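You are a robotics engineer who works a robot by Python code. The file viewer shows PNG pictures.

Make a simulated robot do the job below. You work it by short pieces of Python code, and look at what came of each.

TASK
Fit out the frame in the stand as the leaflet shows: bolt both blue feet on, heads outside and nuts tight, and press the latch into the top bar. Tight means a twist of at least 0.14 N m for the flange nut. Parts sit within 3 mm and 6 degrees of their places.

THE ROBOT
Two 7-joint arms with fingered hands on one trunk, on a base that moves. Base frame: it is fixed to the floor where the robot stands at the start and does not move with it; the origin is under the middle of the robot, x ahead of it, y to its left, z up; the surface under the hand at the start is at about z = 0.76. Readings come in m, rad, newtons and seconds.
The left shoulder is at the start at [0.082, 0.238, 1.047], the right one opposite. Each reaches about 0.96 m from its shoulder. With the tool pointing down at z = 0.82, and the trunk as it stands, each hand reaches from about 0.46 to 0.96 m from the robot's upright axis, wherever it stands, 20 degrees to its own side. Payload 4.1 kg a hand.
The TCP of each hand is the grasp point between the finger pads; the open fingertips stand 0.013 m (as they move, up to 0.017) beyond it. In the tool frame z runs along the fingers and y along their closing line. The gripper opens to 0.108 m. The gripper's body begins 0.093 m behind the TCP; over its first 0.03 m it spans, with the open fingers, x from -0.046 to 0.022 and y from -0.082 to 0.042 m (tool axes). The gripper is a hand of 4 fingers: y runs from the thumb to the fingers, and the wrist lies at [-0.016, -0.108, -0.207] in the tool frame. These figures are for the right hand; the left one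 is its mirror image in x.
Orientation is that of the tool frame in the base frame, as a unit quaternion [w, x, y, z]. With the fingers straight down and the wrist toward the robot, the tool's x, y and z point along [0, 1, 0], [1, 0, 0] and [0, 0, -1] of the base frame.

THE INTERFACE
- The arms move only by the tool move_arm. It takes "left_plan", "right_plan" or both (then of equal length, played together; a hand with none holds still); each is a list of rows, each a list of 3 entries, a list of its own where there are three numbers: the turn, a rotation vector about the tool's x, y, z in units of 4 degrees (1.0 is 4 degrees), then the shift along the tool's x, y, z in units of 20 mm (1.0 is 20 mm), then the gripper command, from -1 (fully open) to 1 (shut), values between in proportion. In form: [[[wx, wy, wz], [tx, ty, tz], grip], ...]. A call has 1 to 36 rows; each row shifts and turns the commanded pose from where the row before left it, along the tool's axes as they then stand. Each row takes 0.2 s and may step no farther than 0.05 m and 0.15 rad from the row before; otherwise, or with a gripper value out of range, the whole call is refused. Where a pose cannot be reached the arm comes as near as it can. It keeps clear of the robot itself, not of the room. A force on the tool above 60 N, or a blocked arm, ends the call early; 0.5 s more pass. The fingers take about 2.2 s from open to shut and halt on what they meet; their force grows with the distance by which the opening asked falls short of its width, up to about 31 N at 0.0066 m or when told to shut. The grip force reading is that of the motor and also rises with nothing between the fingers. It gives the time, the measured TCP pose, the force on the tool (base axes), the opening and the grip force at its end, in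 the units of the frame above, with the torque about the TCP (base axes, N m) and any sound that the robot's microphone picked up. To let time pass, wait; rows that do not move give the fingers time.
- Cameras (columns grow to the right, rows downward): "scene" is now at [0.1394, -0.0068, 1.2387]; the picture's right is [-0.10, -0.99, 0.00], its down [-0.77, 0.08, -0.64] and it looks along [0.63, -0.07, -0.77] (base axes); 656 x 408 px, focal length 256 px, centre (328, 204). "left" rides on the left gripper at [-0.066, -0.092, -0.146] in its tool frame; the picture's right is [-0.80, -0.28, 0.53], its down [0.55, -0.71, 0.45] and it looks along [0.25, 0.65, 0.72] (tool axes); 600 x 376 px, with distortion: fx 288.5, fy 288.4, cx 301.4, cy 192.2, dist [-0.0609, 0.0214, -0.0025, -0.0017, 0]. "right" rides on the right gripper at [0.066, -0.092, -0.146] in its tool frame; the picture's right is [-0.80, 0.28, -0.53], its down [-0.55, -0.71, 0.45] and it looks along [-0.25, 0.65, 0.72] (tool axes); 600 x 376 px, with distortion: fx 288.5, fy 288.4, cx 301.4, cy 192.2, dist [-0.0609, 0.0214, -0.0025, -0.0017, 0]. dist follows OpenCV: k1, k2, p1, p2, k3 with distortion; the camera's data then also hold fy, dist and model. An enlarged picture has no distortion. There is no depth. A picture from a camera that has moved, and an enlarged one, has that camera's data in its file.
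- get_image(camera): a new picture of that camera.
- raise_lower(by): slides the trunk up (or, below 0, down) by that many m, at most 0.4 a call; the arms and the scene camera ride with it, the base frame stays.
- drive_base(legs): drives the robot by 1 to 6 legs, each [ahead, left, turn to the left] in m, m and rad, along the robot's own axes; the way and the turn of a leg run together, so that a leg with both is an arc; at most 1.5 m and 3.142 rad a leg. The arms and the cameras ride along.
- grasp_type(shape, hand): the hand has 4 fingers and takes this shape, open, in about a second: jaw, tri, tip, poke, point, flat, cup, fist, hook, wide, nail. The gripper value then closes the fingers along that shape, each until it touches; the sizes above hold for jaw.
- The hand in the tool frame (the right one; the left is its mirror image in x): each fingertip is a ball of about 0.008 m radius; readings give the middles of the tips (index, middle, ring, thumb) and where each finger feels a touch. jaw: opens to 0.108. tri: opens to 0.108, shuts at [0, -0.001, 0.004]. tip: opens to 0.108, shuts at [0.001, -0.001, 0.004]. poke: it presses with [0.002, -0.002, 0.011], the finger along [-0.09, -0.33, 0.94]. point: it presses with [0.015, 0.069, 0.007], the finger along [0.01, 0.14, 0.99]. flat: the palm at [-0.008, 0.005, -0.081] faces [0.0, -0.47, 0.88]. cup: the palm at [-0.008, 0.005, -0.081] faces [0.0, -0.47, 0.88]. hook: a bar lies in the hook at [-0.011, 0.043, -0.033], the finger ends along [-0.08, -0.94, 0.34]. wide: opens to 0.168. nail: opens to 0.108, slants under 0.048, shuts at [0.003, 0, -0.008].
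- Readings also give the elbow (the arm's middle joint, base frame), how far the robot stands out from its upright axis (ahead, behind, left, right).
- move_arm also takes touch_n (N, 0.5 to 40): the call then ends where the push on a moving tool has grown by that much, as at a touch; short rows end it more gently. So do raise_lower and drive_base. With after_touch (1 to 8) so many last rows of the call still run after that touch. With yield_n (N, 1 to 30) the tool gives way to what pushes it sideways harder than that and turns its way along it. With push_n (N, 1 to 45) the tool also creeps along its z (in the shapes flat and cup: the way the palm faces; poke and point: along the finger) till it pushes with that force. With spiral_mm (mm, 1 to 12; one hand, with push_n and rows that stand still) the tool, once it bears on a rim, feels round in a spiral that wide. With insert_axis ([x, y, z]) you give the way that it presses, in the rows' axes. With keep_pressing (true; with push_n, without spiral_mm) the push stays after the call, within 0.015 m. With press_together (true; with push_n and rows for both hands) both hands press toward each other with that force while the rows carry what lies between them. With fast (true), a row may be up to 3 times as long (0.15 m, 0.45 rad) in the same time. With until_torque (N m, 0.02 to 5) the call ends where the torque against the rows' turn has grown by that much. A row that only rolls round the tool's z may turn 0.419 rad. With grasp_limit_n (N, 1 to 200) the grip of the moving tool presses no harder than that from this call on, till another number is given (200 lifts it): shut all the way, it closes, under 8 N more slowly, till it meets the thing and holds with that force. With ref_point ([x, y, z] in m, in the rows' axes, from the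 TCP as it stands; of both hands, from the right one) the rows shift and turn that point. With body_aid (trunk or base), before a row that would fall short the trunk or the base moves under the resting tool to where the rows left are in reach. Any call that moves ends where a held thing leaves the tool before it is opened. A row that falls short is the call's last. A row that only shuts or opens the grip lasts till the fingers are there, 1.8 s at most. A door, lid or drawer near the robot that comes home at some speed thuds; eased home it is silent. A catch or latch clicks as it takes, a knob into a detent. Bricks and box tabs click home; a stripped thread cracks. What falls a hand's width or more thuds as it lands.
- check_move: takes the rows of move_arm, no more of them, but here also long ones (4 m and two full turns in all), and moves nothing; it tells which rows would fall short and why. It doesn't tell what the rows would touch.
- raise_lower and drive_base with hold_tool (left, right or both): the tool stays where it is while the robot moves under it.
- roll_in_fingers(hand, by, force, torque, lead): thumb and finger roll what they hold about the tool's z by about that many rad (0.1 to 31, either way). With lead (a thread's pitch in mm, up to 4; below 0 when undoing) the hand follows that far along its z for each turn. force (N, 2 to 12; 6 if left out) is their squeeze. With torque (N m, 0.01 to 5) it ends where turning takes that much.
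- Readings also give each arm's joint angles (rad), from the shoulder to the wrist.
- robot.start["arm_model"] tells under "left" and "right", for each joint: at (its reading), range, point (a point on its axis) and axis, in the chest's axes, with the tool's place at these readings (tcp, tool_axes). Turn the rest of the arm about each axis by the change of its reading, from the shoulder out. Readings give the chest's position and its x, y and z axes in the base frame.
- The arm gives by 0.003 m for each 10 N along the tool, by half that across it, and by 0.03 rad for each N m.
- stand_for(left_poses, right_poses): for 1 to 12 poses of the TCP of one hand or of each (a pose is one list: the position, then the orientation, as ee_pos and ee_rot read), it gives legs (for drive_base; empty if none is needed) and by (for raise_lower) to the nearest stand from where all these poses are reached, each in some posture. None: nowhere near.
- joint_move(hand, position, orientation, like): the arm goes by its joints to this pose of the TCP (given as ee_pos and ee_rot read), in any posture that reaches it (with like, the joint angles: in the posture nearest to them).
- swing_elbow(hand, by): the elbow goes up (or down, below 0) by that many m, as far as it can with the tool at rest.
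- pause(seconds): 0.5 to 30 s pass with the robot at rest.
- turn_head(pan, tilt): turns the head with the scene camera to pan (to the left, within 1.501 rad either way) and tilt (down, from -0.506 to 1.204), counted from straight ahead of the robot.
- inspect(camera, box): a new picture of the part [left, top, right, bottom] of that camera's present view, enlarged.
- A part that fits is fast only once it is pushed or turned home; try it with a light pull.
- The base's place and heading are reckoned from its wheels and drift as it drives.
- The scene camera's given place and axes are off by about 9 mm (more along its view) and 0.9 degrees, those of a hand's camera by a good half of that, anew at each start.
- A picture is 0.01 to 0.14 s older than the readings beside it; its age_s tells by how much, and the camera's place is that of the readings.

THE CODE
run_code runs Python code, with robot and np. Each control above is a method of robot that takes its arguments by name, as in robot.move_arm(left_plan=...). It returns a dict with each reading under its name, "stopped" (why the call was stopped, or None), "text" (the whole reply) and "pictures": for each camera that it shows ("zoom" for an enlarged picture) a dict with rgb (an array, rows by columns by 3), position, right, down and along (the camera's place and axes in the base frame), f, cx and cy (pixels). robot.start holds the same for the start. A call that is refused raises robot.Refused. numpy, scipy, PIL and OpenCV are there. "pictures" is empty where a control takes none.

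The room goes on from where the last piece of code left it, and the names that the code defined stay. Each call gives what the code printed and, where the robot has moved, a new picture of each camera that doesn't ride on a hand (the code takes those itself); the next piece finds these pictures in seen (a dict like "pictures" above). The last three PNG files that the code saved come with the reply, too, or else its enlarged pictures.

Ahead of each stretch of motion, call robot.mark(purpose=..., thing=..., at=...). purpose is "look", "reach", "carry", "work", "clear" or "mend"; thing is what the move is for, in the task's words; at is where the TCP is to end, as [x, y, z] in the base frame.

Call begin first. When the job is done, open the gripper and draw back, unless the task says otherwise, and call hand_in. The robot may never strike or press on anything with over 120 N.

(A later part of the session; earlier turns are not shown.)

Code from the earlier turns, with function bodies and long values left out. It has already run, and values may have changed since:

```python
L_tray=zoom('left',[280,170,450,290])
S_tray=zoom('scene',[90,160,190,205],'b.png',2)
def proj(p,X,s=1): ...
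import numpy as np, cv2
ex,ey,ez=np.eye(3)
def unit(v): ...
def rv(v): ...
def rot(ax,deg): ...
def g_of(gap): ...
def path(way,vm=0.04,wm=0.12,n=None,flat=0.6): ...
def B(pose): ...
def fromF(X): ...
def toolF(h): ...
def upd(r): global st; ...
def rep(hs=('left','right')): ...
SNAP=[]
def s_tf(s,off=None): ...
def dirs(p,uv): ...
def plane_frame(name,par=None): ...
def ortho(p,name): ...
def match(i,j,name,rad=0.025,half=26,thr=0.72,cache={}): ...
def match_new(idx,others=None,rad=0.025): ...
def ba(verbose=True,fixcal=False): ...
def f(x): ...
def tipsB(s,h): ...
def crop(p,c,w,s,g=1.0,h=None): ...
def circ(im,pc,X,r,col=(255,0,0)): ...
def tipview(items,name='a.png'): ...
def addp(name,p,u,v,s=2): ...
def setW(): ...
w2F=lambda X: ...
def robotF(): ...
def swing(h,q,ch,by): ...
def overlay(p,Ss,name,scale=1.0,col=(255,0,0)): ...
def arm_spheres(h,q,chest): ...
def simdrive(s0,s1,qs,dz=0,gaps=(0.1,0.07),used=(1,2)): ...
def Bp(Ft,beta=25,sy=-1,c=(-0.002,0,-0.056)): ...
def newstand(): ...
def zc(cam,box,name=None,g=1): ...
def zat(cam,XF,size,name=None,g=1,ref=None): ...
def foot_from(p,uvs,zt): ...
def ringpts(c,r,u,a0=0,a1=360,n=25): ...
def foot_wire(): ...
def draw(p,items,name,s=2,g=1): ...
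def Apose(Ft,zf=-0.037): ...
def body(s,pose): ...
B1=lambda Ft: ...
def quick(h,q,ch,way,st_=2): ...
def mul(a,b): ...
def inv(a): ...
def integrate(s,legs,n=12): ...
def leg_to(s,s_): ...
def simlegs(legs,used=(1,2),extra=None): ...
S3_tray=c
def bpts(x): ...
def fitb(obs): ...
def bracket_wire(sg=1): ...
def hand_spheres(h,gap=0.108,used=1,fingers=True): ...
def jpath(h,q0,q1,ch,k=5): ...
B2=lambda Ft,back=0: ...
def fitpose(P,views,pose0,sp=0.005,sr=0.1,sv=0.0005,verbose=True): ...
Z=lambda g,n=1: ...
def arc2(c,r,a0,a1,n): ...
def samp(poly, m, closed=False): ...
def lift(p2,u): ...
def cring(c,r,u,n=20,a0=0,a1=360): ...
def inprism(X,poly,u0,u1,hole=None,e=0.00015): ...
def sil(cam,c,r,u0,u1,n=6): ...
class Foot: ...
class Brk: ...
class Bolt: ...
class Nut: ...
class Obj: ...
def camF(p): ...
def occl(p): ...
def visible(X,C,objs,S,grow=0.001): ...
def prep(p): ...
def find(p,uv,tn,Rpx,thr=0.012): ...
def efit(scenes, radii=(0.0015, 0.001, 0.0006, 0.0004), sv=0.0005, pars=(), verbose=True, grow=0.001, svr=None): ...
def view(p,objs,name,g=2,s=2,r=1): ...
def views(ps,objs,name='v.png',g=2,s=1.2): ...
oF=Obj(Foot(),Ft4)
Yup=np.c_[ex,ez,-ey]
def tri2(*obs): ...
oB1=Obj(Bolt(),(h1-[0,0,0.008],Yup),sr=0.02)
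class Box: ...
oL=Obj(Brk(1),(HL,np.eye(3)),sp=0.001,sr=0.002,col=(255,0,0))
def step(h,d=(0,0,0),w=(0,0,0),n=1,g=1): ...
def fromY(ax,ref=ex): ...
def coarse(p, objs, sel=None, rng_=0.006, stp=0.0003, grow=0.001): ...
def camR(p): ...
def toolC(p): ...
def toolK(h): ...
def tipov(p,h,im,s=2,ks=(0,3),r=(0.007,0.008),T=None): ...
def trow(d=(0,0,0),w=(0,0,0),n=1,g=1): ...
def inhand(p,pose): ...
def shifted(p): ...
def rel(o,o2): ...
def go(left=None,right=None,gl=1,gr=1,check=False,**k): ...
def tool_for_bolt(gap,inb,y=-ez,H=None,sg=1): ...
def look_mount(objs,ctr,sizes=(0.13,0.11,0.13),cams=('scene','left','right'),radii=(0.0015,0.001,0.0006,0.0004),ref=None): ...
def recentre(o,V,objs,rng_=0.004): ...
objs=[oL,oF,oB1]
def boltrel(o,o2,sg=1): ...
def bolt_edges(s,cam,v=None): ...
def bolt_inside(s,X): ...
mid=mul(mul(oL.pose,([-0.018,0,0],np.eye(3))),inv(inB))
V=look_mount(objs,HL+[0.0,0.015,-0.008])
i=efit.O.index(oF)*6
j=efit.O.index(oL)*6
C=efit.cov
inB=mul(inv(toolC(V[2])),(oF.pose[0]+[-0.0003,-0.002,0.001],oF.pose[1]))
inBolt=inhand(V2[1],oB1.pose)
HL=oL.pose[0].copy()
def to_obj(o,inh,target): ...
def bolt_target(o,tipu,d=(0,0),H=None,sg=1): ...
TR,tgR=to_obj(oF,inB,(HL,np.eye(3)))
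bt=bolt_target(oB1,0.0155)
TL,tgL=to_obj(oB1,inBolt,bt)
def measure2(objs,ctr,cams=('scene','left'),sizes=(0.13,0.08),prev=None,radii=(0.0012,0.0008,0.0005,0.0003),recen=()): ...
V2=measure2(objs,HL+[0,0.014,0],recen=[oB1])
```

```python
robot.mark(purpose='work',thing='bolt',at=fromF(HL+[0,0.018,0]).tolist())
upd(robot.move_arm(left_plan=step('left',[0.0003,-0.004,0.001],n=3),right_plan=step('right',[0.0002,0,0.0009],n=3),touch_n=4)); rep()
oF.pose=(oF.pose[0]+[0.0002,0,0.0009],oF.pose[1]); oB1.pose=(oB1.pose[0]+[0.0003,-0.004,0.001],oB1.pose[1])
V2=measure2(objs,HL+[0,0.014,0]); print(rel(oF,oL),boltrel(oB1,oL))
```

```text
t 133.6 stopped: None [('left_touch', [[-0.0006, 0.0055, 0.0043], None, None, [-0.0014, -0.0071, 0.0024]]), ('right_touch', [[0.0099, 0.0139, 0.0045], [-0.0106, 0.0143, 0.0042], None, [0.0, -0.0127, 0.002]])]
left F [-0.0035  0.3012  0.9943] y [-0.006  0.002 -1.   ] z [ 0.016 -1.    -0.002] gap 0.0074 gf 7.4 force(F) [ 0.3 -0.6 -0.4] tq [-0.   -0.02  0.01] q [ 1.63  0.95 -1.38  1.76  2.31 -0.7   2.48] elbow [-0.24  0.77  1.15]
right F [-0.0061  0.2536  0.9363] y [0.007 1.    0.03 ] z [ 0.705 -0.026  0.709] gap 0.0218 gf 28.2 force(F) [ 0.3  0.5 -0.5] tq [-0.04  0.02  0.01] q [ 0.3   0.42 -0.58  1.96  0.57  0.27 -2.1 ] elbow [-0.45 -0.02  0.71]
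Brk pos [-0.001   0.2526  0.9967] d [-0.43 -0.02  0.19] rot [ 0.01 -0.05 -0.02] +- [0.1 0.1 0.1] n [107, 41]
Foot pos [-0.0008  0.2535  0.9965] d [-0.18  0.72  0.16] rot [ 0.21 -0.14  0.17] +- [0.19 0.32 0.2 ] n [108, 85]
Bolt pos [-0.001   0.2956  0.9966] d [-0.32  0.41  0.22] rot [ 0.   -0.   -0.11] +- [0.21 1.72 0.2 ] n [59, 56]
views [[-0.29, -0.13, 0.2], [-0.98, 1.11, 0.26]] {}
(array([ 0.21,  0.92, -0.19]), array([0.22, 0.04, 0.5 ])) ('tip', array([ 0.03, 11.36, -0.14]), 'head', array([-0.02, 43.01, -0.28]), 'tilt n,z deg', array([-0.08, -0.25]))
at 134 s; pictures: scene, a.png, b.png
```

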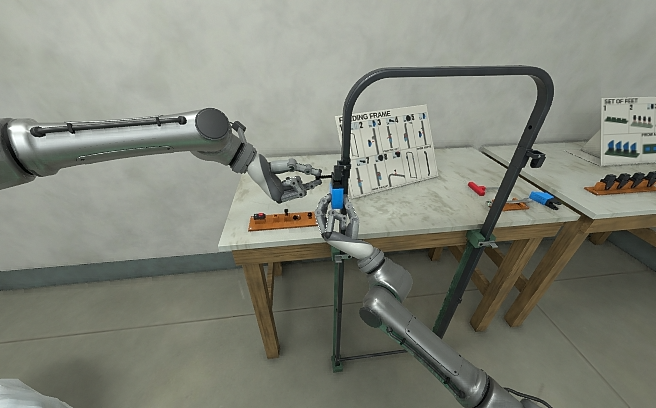

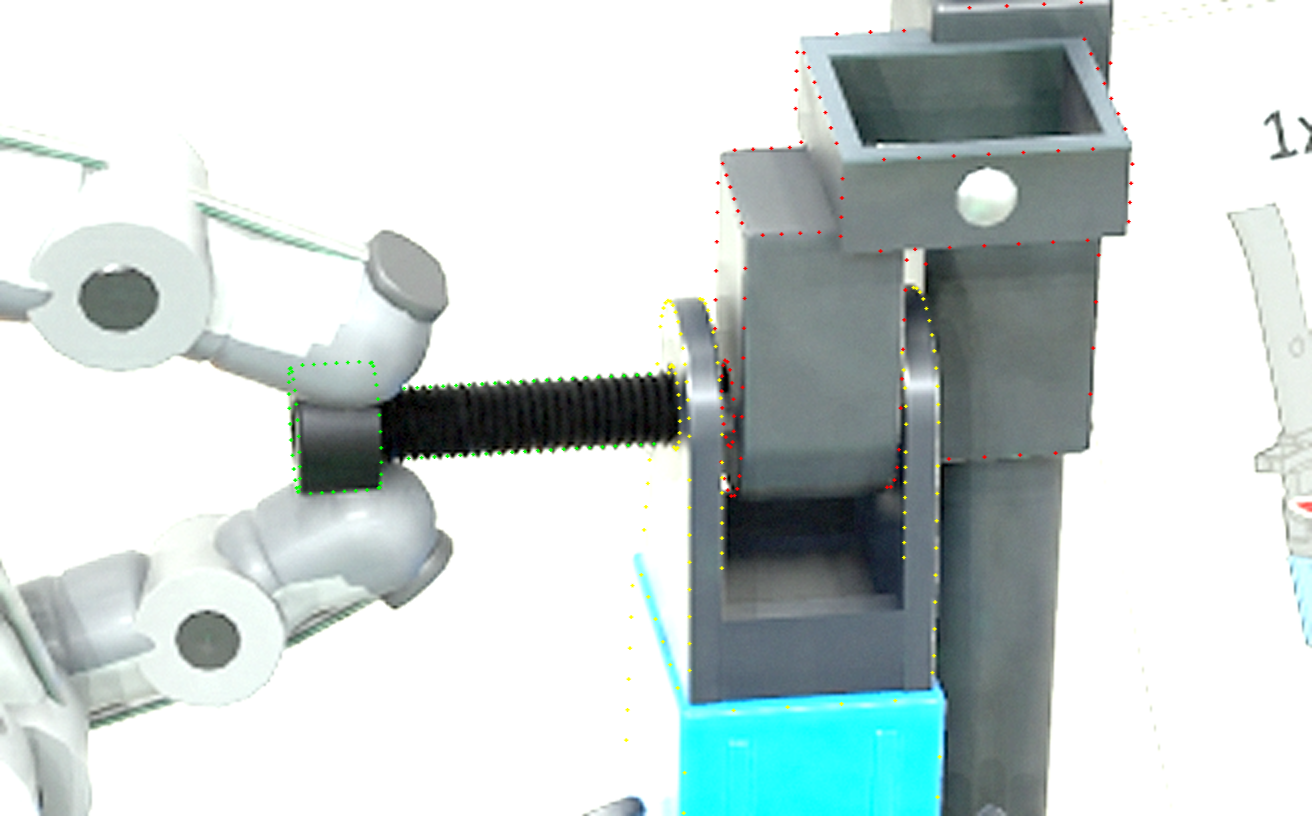

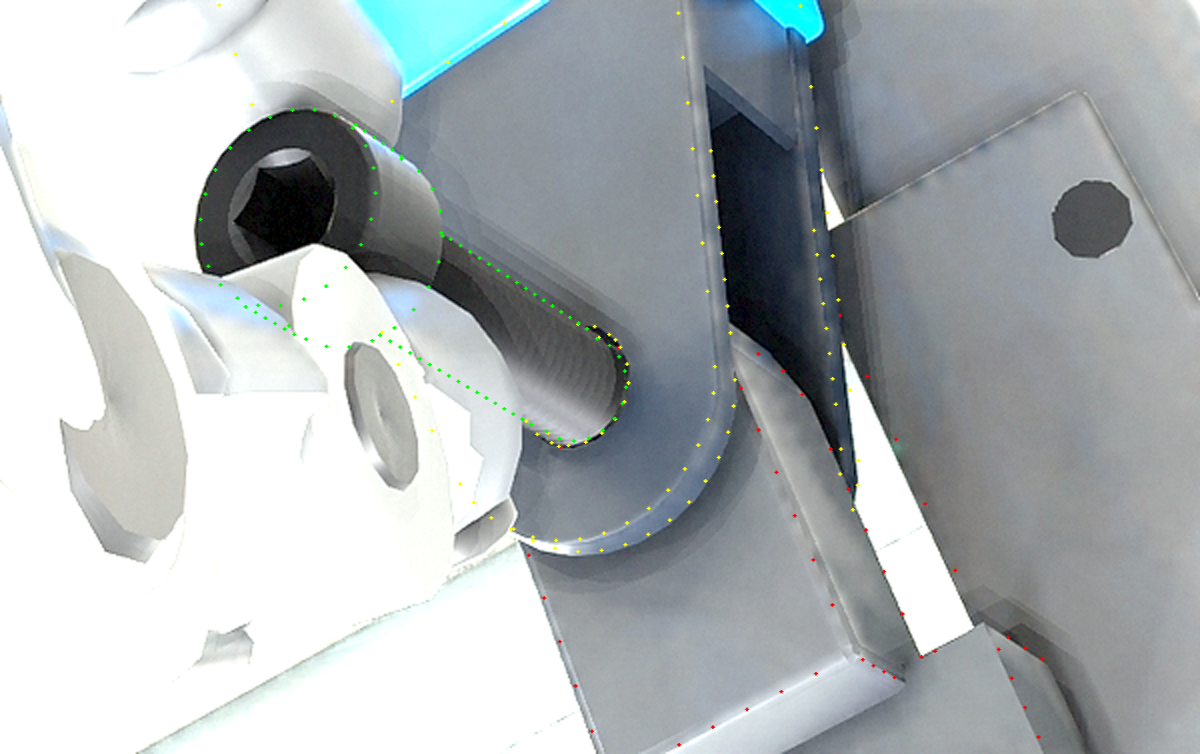

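```python
rep()
a=zat('scene',HL+[0,0.0,-0.02],0.22,'a.png',g=1.5); b=zat('left',HL+[0,0.015,0],0.1,'b.png',g=1.5); c=zat('right',HL,0.14,'c.png',g=1.5)
```

```text
t 133.6 stopped: None [('left_touch', [[-0.0006, 0.0055, 0.0043], None, None, [-0.0014, -0.0071, 0.0024]]), ('right_touch', [[0.0099, 0.0139, 0.0045], [-0.0106, 0.0143, 0.0042], None, [0.0, -0.0127, 0.002]])]
left F [-0.0035  0.3012  0.9943] y [-0.006  0.002 -1.   ] z [ 0.016 -1.    -0.002] gap 0.0074 gf 7.4 force(F) [ 0.3 -0.6 -0.4] tq [-0.   -0.02  0.01] q [ 1.63  0.95 -1.38  1.76  2.31 -0.7   2.48] elbow [-0.24  0.77  1.15]
right F [-0.0061  0.2536  0.9363] y [0.007 1.    0.03 ] z [ 0.705 -0.026  0.709] gap 0.0218 gf 28.2 force(F) [ 0.3  0.5 -0.5] tq [-0.04  0.02  0.01] q [ 0.3   0.42 -0.58  1.96  0.57  0.27 -2.1 ] elbow [-0.45 -0.02  0.71]
at 134 s; pictures: a.png, b.png, c.png
```

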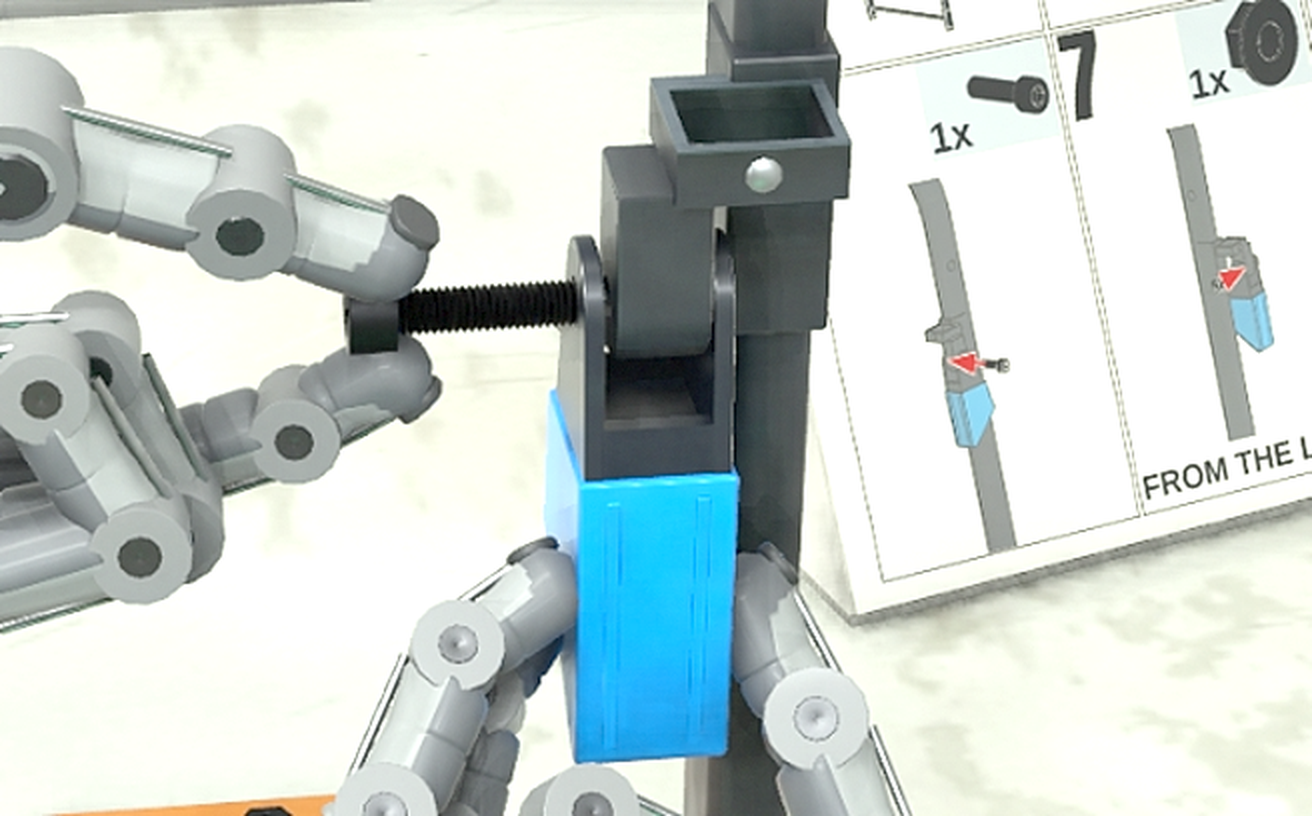

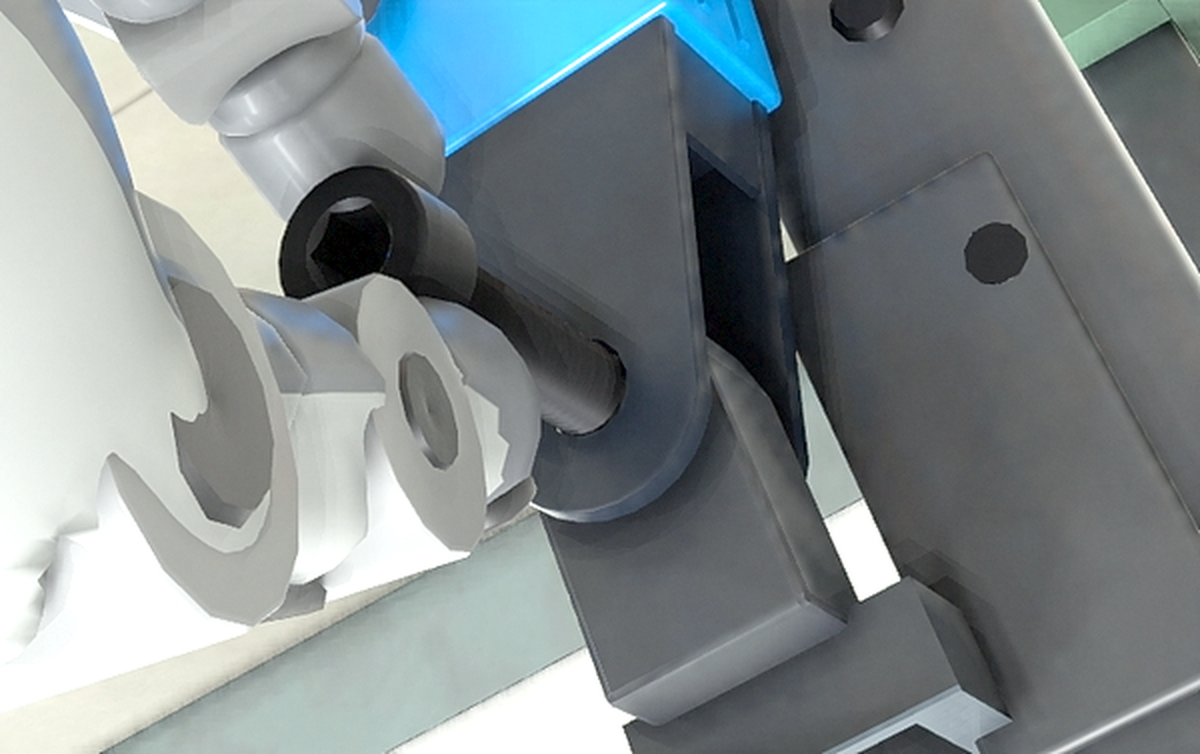

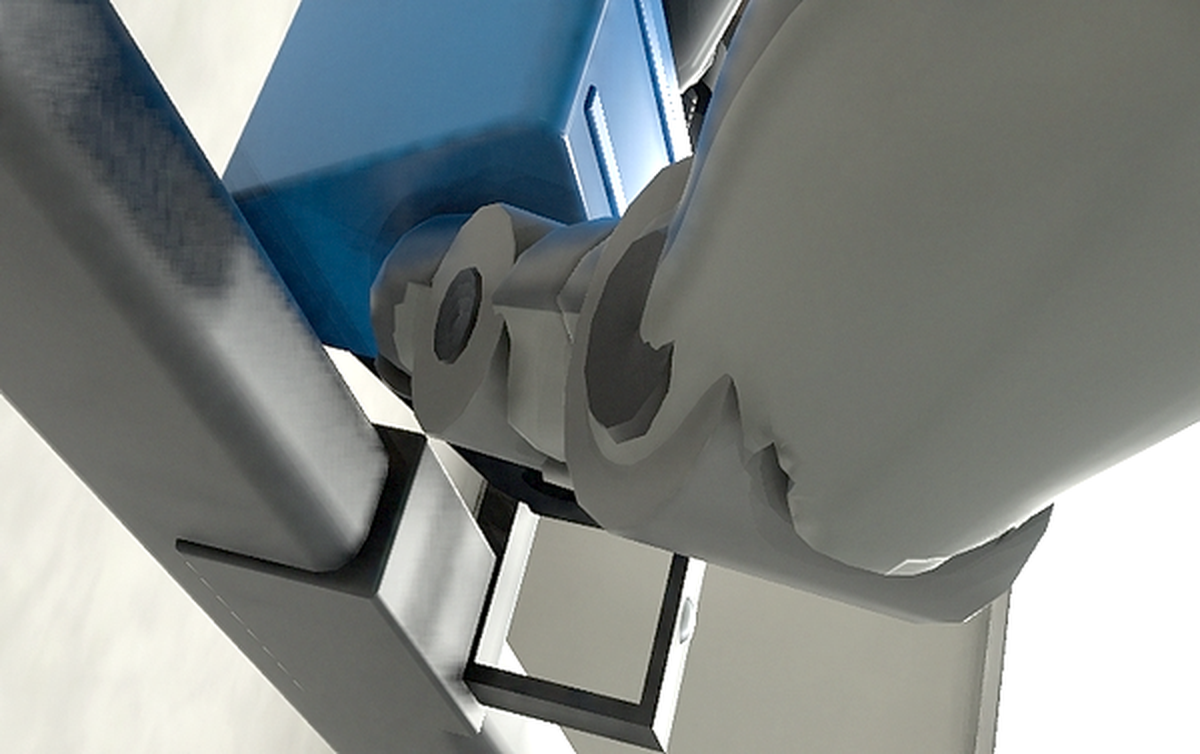

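```python
robot.mark(purpose='work',thing='left bolt',at=fromF(toolF('left')[0]+[0,-0.026,0]).tolist())
p0=toolK('left')[0]
r=upd(robot.move_arm(left_plan=step('left',[0,-0.026,0],n=9),touch_n=4)); rep(); print('moved',(toolK('left')[0]-p0)*1000)
a=zat('scene',HL+[0,0.0,-0.01],0.15,'a.png',g=1.5); b=zat('left',HL+[0,0.015,0],0.1,'b.png',g=1.5)
```

```text
t 136.2 stopped: stopped in row 9 (left hand): the force on the tool changed by as much as was asked; the commanded pose now lies on the row's line, as far along as the tool got [('left_touch', [[-0.0005, 0.0061, 0.0051], None, None, [-0.0007, -0.0084, 0.003]]), ('right_touch', [[0.0103, 0.0145, 0.0037], [-0.0101, 0.0145, 0.0043], None, [0.0001, -0.0129, 0.0021]])]
left F [-0.0013  0.277   0.9946] y [-0.006  0.002 -1.   ] z [ 0.016 -1.    -0.002] gap 0.0082 gf 7.1 force(F) [-0.3  1.   0.1] tq [ 0.02 -0.   -0.03] q [ 1.66  0.9  -1.4   1.74  2.3  -0.67  2.51] elbow [-0.23  0.75  1.16]
right F [-0.0072  0.252   0.9352] y [0.007 1.    0.03 ] z [ 0.705 -0.026  0.709] gap 0.0213 gf 28.0 force(F) [ 0.4 -1.4  0.7] tq [ 0.04  0.01 -0.01] q [ 0.3   0.43 -0.58  1.96  0.57  0.28 -2.1 ] elbow [-0.45 -0.02  0.71]
moved [  1.2641 -22.6339  -2.4373]
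at 136 s; pictures: scene, a.png, b.png
```

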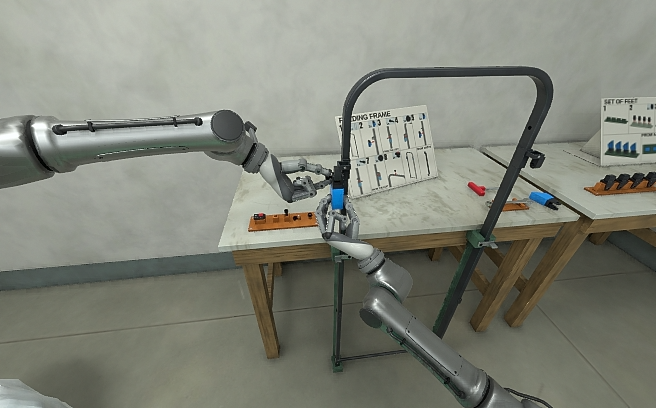

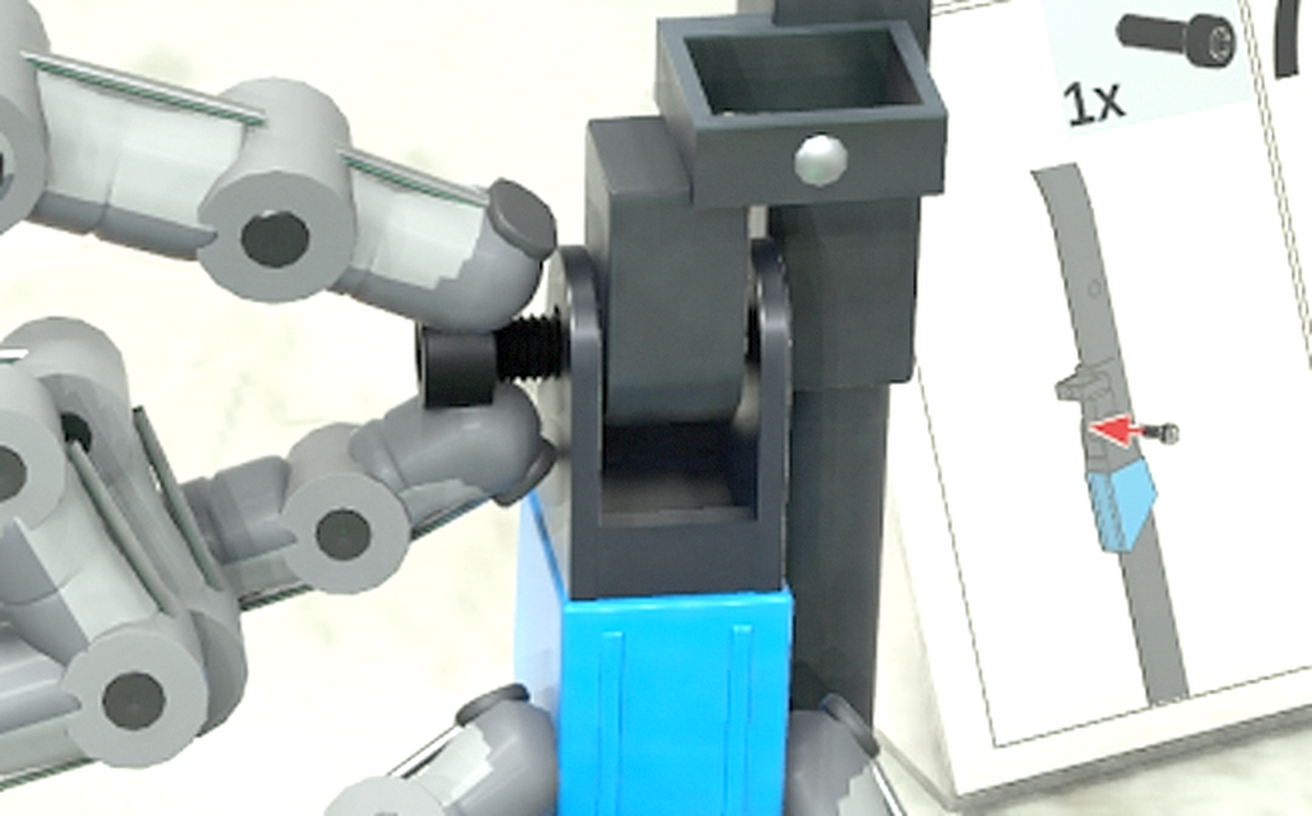

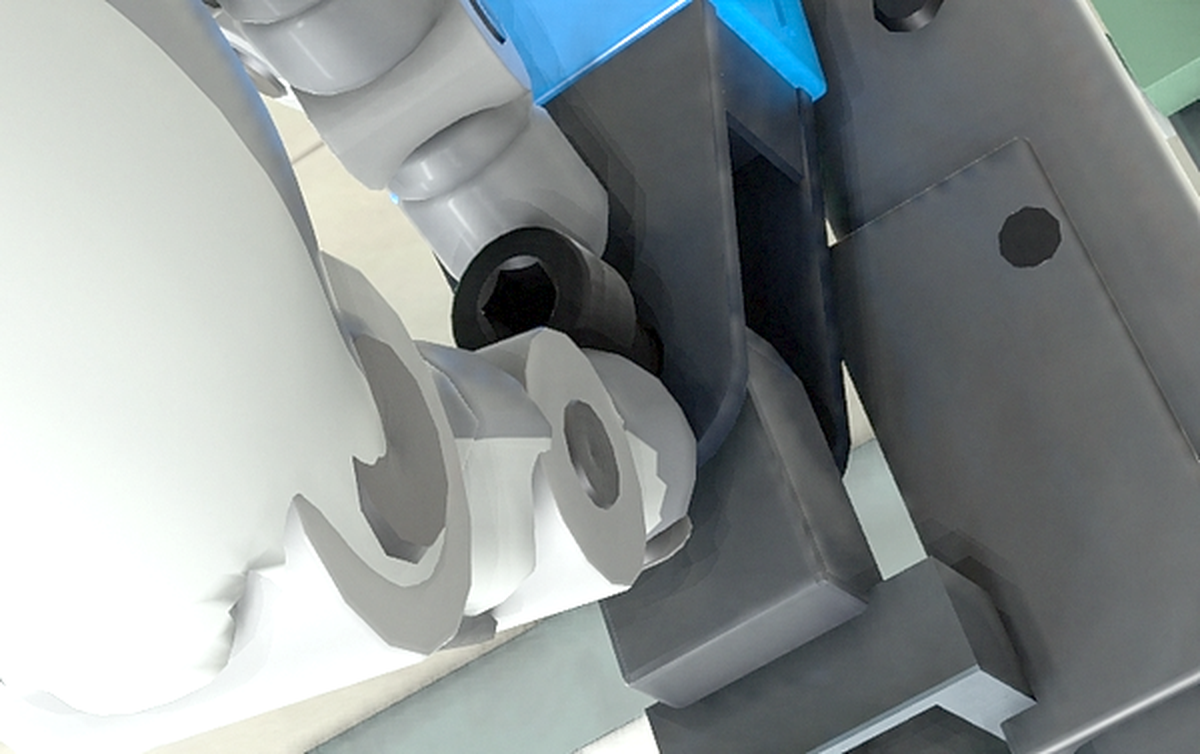

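```python
robot.mark(purpose='work',thing='left bolt',at=fromF(toolF('left')[0]+[0,0.004,0]).tolist())
g=g_of(0.015)
r=upd(robot.move_arm(left_plan=Z(g,1)+step('left',[0,0.0135,0],n=3,g=g)+Z(g_of(0.001),1))); rep(['left'])
a=zat('scene',HL+[0,0.0,-0.01],0.15,'a.png',g=1.5)
```

```text
t 140.0 stopped: None [('right_touch', [[0.0102, 0.0144, 0.0041], [-0.0106, 0.0139, 0.0041], None, [0.0002, -0.0133, 0.002]])]
left F [0.     0.2915 0.996 ] y [-0.007  0.002 -1.   ] z [ 0.017 -1.    -0.002] gap 0.0 gf 7.2 force(F) [0.2 0.9 0.1] tq [ 0.    0.   -0.03] q [ 1.64  0.93 -1.39  1.75  2.3  -0.69  2.49] elbow [-0.24  0.76  1.15]
at 140 s; pictures: scene, a.png
```

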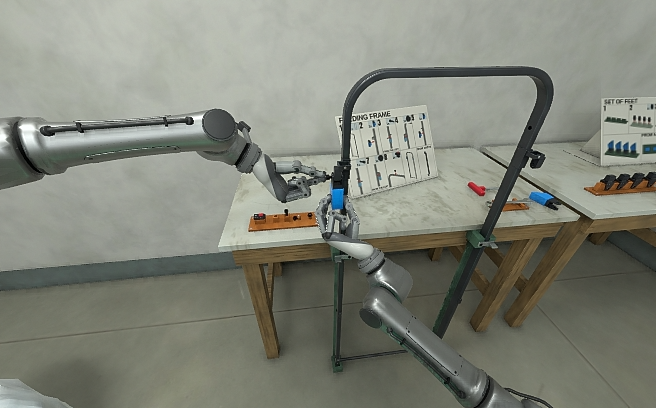

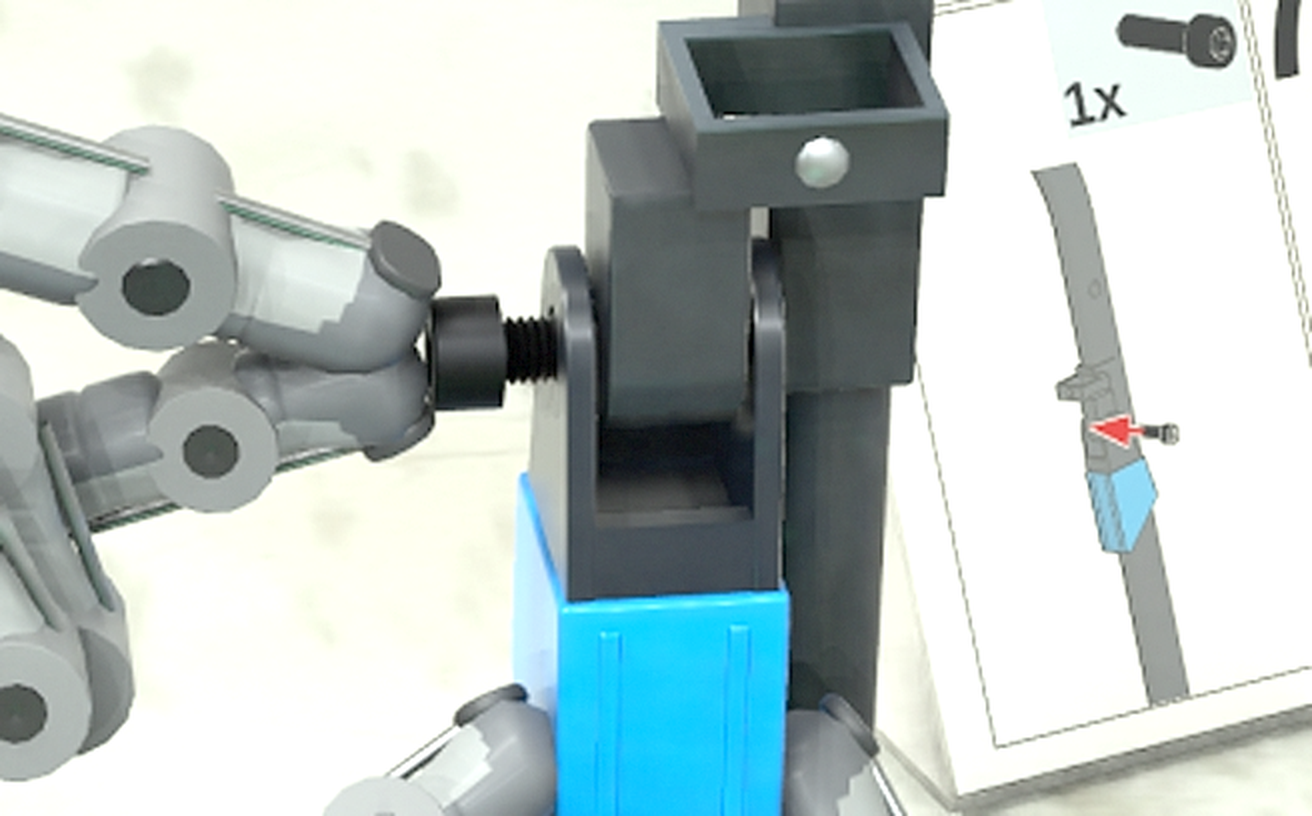

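```python
robot.mark(purpose='work',thing='left bolt',at=fromF(toolF('left')[0]+[0,-0.008,0]).tolist())
r=upd(robot.move_arm(left_plan=step('left',[0,-0.011,0],n=5,g=g_of(0.001)),touch_n=3)); rep()
a=zat('scene',HL+[0,0.0,-0.01],0.15,'a.png',g=1.5); b=zat('left',HL+[0,0.015,0],0.1,'b.png',g=1.5)
```

```text
t 141.7 stopped: stopped in row 5 (left hand): the force on the tool changed by as much as was asked; the commanded pose now lies on the row's line, as far along as the tool got [('right_touch', [[0.0098, 0.0138, 0.0034], [-0.0094, 0.0138, 0.0038], None, [0.0006, -0.0129, 0.002]])]
left F [0.0013 0.2842 0.9955] y [-0.006  0.002 -1.   ] z [ 0.016 -1.    -0.002] gap 0.0 gf 6.6 force(F) [0.2 1.1 0.1] tq [-0.03 -0.01  0.04] q [ 1.65  0.91 -1.39  1.74  2.3  -0.68  2.5 ] elbow [-0.23  0.76  1.15]
right F [-0.0073  0.2521  0.9353] y [0.006 0.999 0.032] z [ 0.704 -0.027  0.709] gap 0.0212 gf 27.7 force(F) [-0.  -1.   0.1] tq [ 0.08  0.02 -0.03] q [ 0.3   0.43 -0.58  1.96  0.57  0.28 -2.1 ] elbow [-0.45 -0.02  0.71]
at 142 s; pictures: scene, a.png, b.png
```

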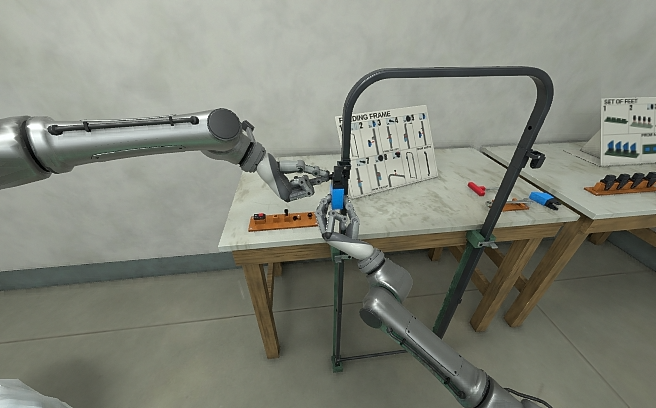

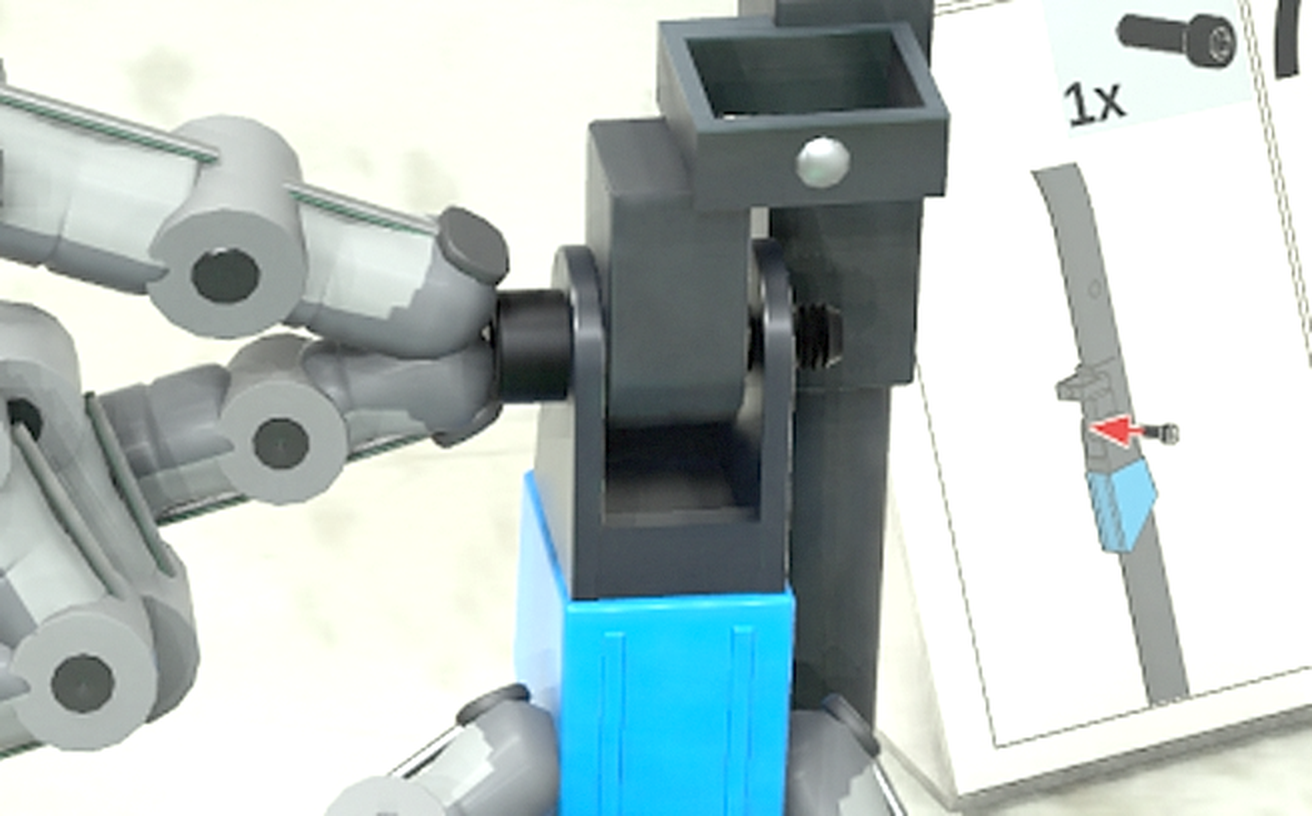

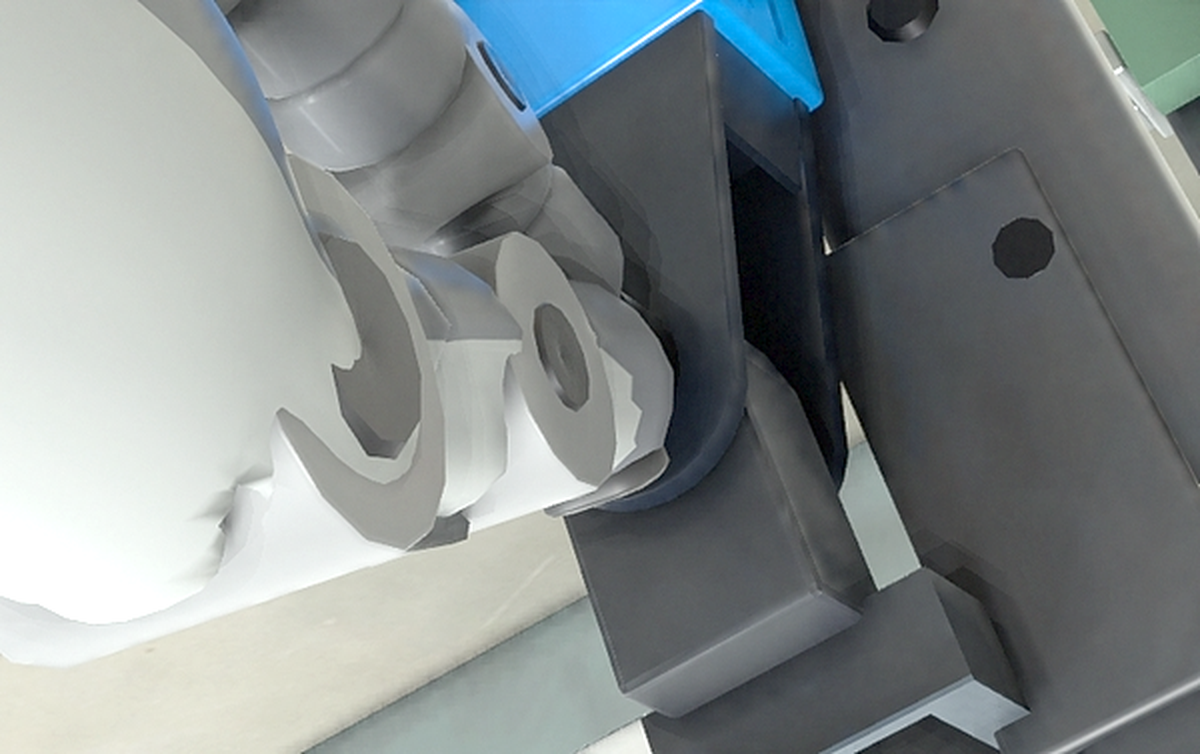

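```python
N1=np.array([0.149,0.3145,0.7785])
pn=zat('scene',N1+[0,0.03,0.005],0.16,'a.png',g=1.6)
Vn=[]
for i,p in enumerate(SNAP):
    pc=camF(p); uv=proj(pc,N1)[0]; z=(N1-pc['position'])@pc['along']; H_,W_=p['rgb'].shape[:2]
    print(i,p['cam'],p['stand'],uv.round(0),round(z,2),(0<uv[0]<W_ and 0<uv[1]<H_ and z>0), 'mm/px %.2f'%(z/pc['f']*1000))
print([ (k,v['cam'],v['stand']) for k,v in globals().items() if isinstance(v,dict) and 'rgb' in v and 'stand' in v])
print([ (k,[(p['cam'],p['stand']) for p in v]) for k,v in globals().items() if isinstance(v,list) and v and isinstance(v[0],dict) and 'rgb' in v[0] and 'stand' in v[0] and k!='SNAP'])
```

```text
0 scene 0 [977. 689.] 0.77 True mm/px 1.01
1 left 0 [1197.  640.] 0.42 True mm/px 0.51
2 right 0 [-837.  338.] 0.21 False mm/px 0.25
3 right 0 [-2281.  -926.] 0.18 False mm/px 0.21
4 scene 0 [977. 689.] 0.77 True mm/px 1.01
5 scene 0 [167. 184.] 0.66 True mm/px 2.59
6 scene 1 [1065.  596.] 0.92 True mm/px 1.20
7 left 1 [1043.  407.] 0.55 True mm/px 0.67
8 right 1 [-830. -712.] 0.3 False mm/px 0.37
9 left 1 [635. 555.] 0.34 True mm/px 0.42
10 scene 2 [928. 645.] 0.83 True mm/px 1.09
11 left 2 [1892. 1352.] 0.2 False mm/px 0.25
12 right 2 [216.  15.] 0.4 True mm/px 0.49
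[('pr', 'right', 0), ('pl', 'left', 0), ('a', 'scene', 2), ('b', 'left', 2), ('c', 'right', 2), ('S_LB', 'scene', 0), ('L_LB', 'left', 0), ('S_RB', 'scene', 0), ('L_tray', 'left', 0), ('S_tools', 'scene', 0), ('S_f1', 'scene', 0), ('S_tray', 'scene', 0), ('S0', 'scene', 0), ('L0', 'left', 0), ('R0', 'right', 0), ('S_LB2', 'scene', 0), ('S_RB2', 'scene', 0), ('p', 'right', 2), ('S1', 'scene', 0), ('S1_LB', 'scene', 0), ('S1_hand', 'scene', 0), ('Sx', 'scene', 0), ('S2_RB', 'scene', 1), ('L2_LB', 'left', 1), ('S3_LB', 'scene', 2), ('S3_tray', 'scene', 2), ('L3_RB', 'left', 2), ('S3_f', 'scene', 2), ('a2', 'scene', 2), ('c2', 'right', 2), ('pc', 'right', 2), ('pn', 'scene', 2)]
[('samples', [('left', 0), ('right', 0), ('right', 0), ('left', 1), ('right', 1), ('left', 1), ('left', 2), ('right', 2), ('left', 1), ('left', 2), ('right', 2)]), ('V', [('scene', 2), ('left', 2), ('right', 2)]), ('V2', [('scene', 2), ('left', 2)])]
at 142 s; pictures: a.png
```

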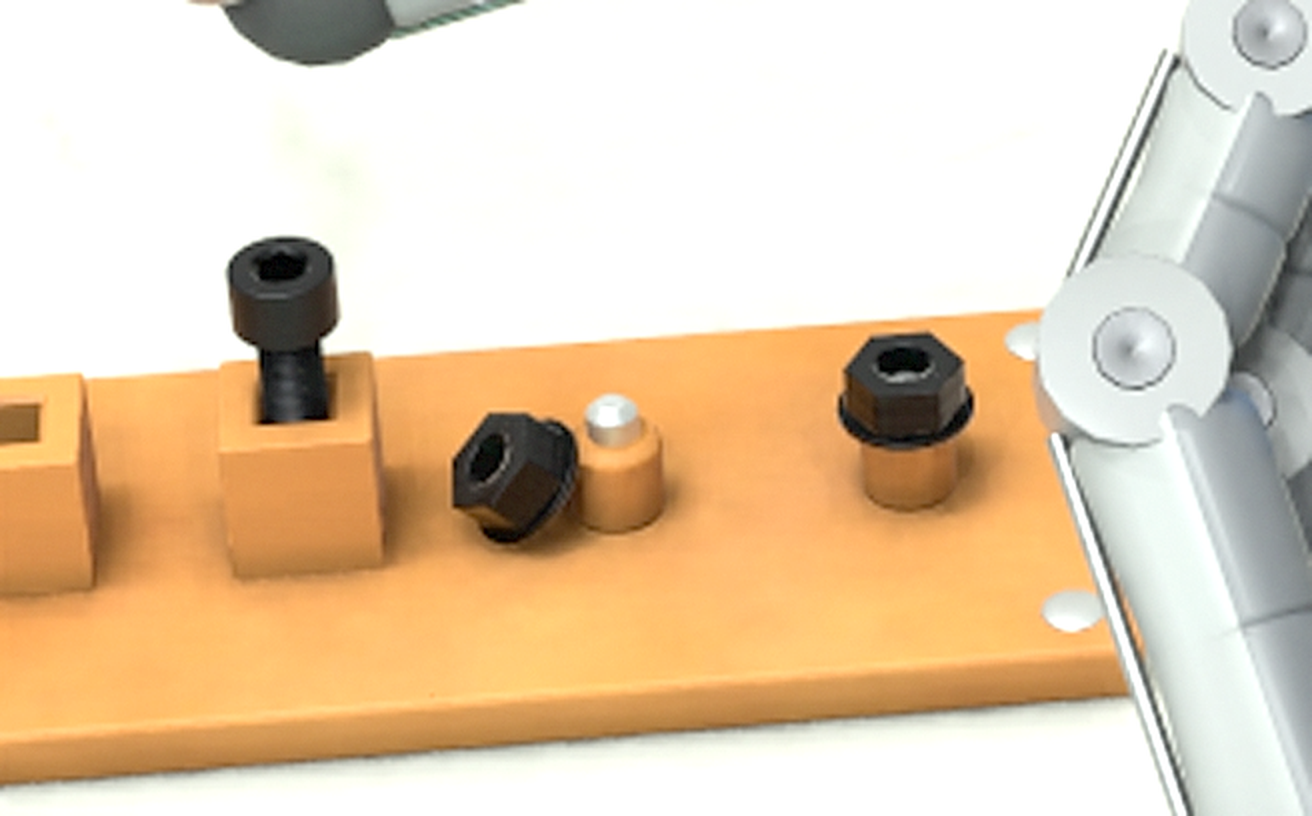

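```python
def subpic(p,XF,size,up=3):
    pc=camF(p); uv=proj(pc,XF)[0]; z=(XF-pc['position'])@pc['along']; w=size/z*pc['f']; h=w*0.63
    x0,y0=uv[0]-w/2,uv[1]-h/2; s=600/w
    A=np.array([[s,0,-s*x0+0.5*s-0.5],[0,s,-s*y0+0.5*s-0.5]]); q={k:v for k,v in p.items() if k not in('lg','dv','dv0')}
    q.update(rgb=cv2.warpAffine(p['rgb'],A,(600,378),flags=cv2.INTER_CUBIC),f=p['f']*s,cx=(p['cx']-x0)*s,cy=(p['cy']-y0)*s); return q
Nc=np.array([0.149,0.335,0.778])
Vn=[subpic(p,Nc,0.09) for p in (pn,S3_tray,L_tray,SNAP[9],SNAP[7],S_tray)]
oN1=Obj(Nut(),(np.array([0.149,0.3145,0.778]),fromY(ez,ey)),0.004,0.1)
ax2=unit([-0.25,0.75,0.6]); oN2=Obj(Nut(),(np.array([0.147,0.3545,0.7735]),fromY(ax2,ex)),0.004,0.5,col=(0,255,255))
views(Vn,[oN1,oN2],'a.png',g=2,s=1.1)
print(Yup)
```

```text
[[ 1.  0. -0.]
 [ 0.  0. -1.]
 [ 0.  1. -0.]]
at 142 s; pictures: a.png
```

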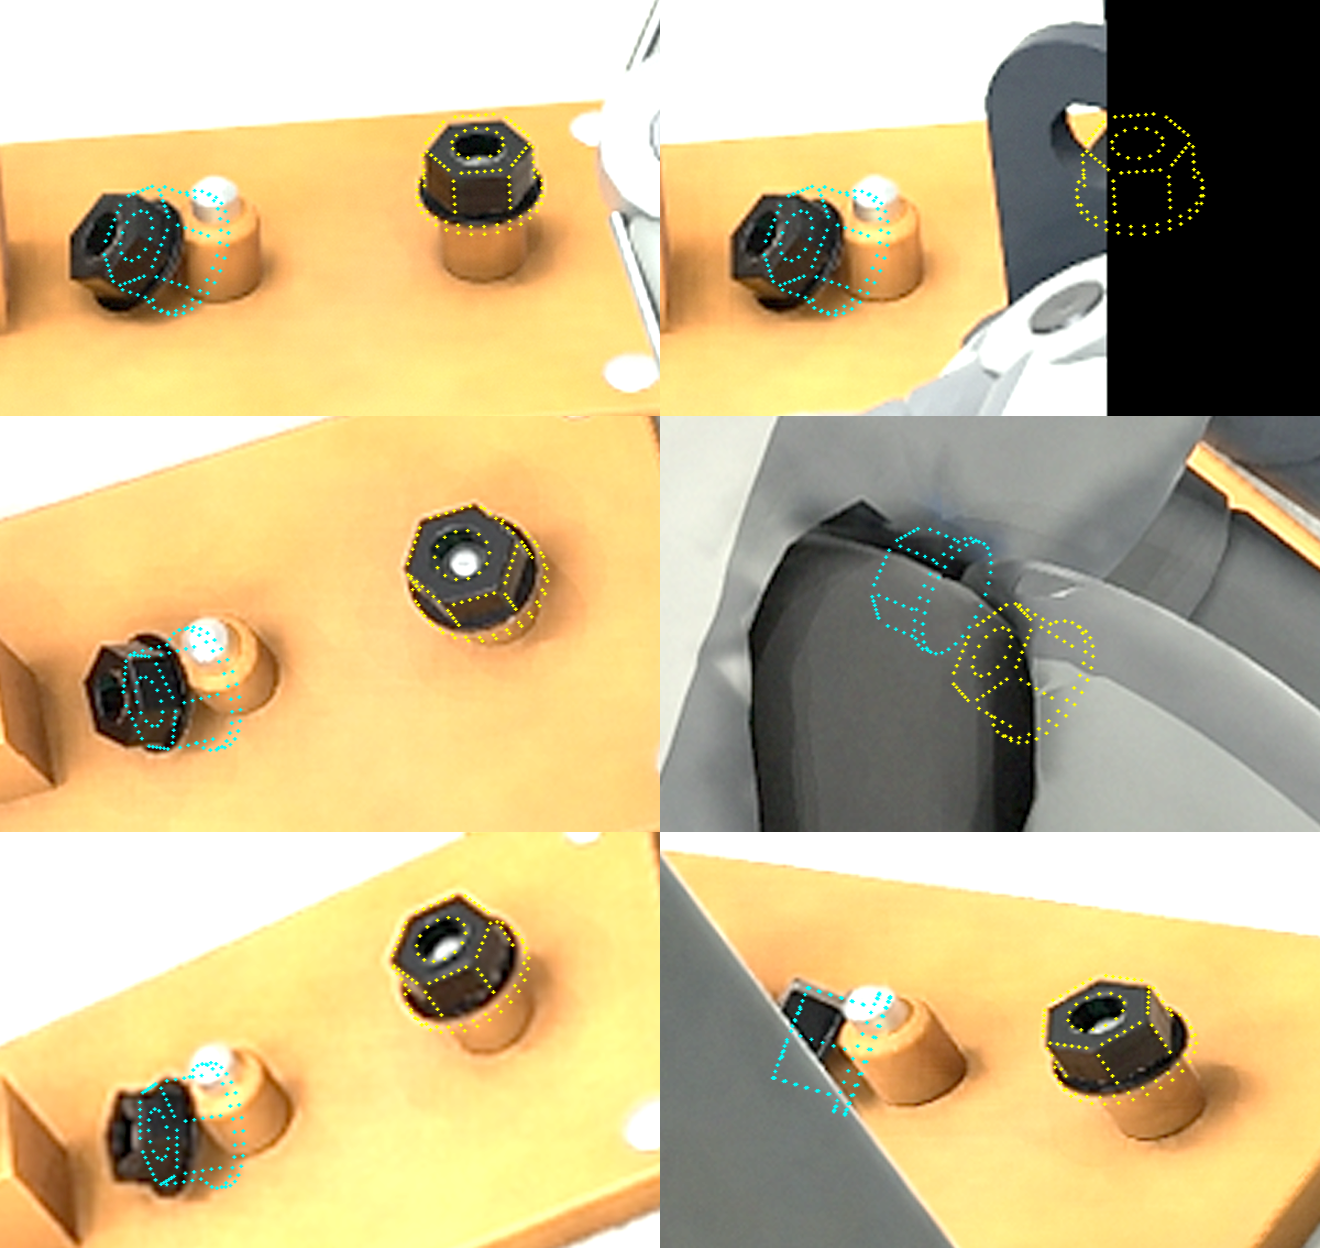

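```python
Vn=[Vn[i] for i in (0,2,4,5)]
Nut.par.update(h=8.0,tf=1.0,rf=8.3)
oN1.pose=(np.array([0.149,0.3145,0.779]),fromY(ez,ey))
for p in Vn: p['sv']=0.001
efit([(Vn,[oN1])],radii=(0.001,0.0007,0.0005,0.0004),pars=[(Nut,['af','h','rf','tf','rb'])])
for p in Vn: p['dv0']=p['dv']
best=None
for spin in (0,15,30,45):
  for ax2 in ([-0.25,0.75,0.6],[-0.15,0.85,0.5]):
    oN2.pose=(np.array([0.148,0.3605,0.7742]),fromY(ax2,ex)@rot(ey,spin))
    recentre(oN2,Vn[:3],[oN1,oN2],0.003)
    efit([(Vn[:3],[oN1,oN2])],radii=(0.0015,0.001,0.0007,0.0005,0.0004),verbose=False)
    print(spin,oN2.pose[0].round(4),oN2.pose[1][:,1].round(3),oN2.pose[1][:,2].round(3))
views(Vn,[oN1,oN2],'a.png',g=3,s=1.1)
```

```text
Nut pos [0.1497 0.3149 0.7793] d [0.69 0.35 0.32] rot [ 0.41 -1.68 -0.04] +- [0.39 0.47 0.6 ] n [109, 113, 107, 108]
views [[-0.26, -0.47, -0.14], [0.09, 0.19, 0.24], [0.59, 0.26, -0.1], [-0.38, 0.04, 0.01]] {'af': 12.51, 'h': 6.43, 'rf': 8.28, 'tf': 0.01, 'rb': 3.57}
0 [0.1494 0.3622 0.772 ] [-0.191  0.644  0.741] [-0.183 -0.765  0.618]
0 [0.1493 0.3622 0.7722] [-0.154  0.71   0.687] [-0.21  -0.703  0.679]
15 [0.149  0.3623 0.7725] [-0.179  0.713  0.678] [ 0.325 -0.608  0.724]
15 [0.149  0.3614 0.7728] [-0.126  0.819  0.56 ] [ 0.304 -0.505  0.808]
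30 [0.1495 0.3623 0.7719] [-0.193  0.643  0.742] [ 0.74  -0.401  0.54 ]
30 [0.1492 0.3622 0.7722] [-0.151  0.697  0.701] [ 0.73  -0.399  0.554]
45 [0.1494 0.3622 0.772 ] [-0.193  0.643  0.741] [ 0.74 -0.4   0.54]
45 [0.1492 0.3622 0.7723] [-0.152  0.703  0.694] [ 0.732 -0.392  0.557]
at 142 s; pictures: a.png
```

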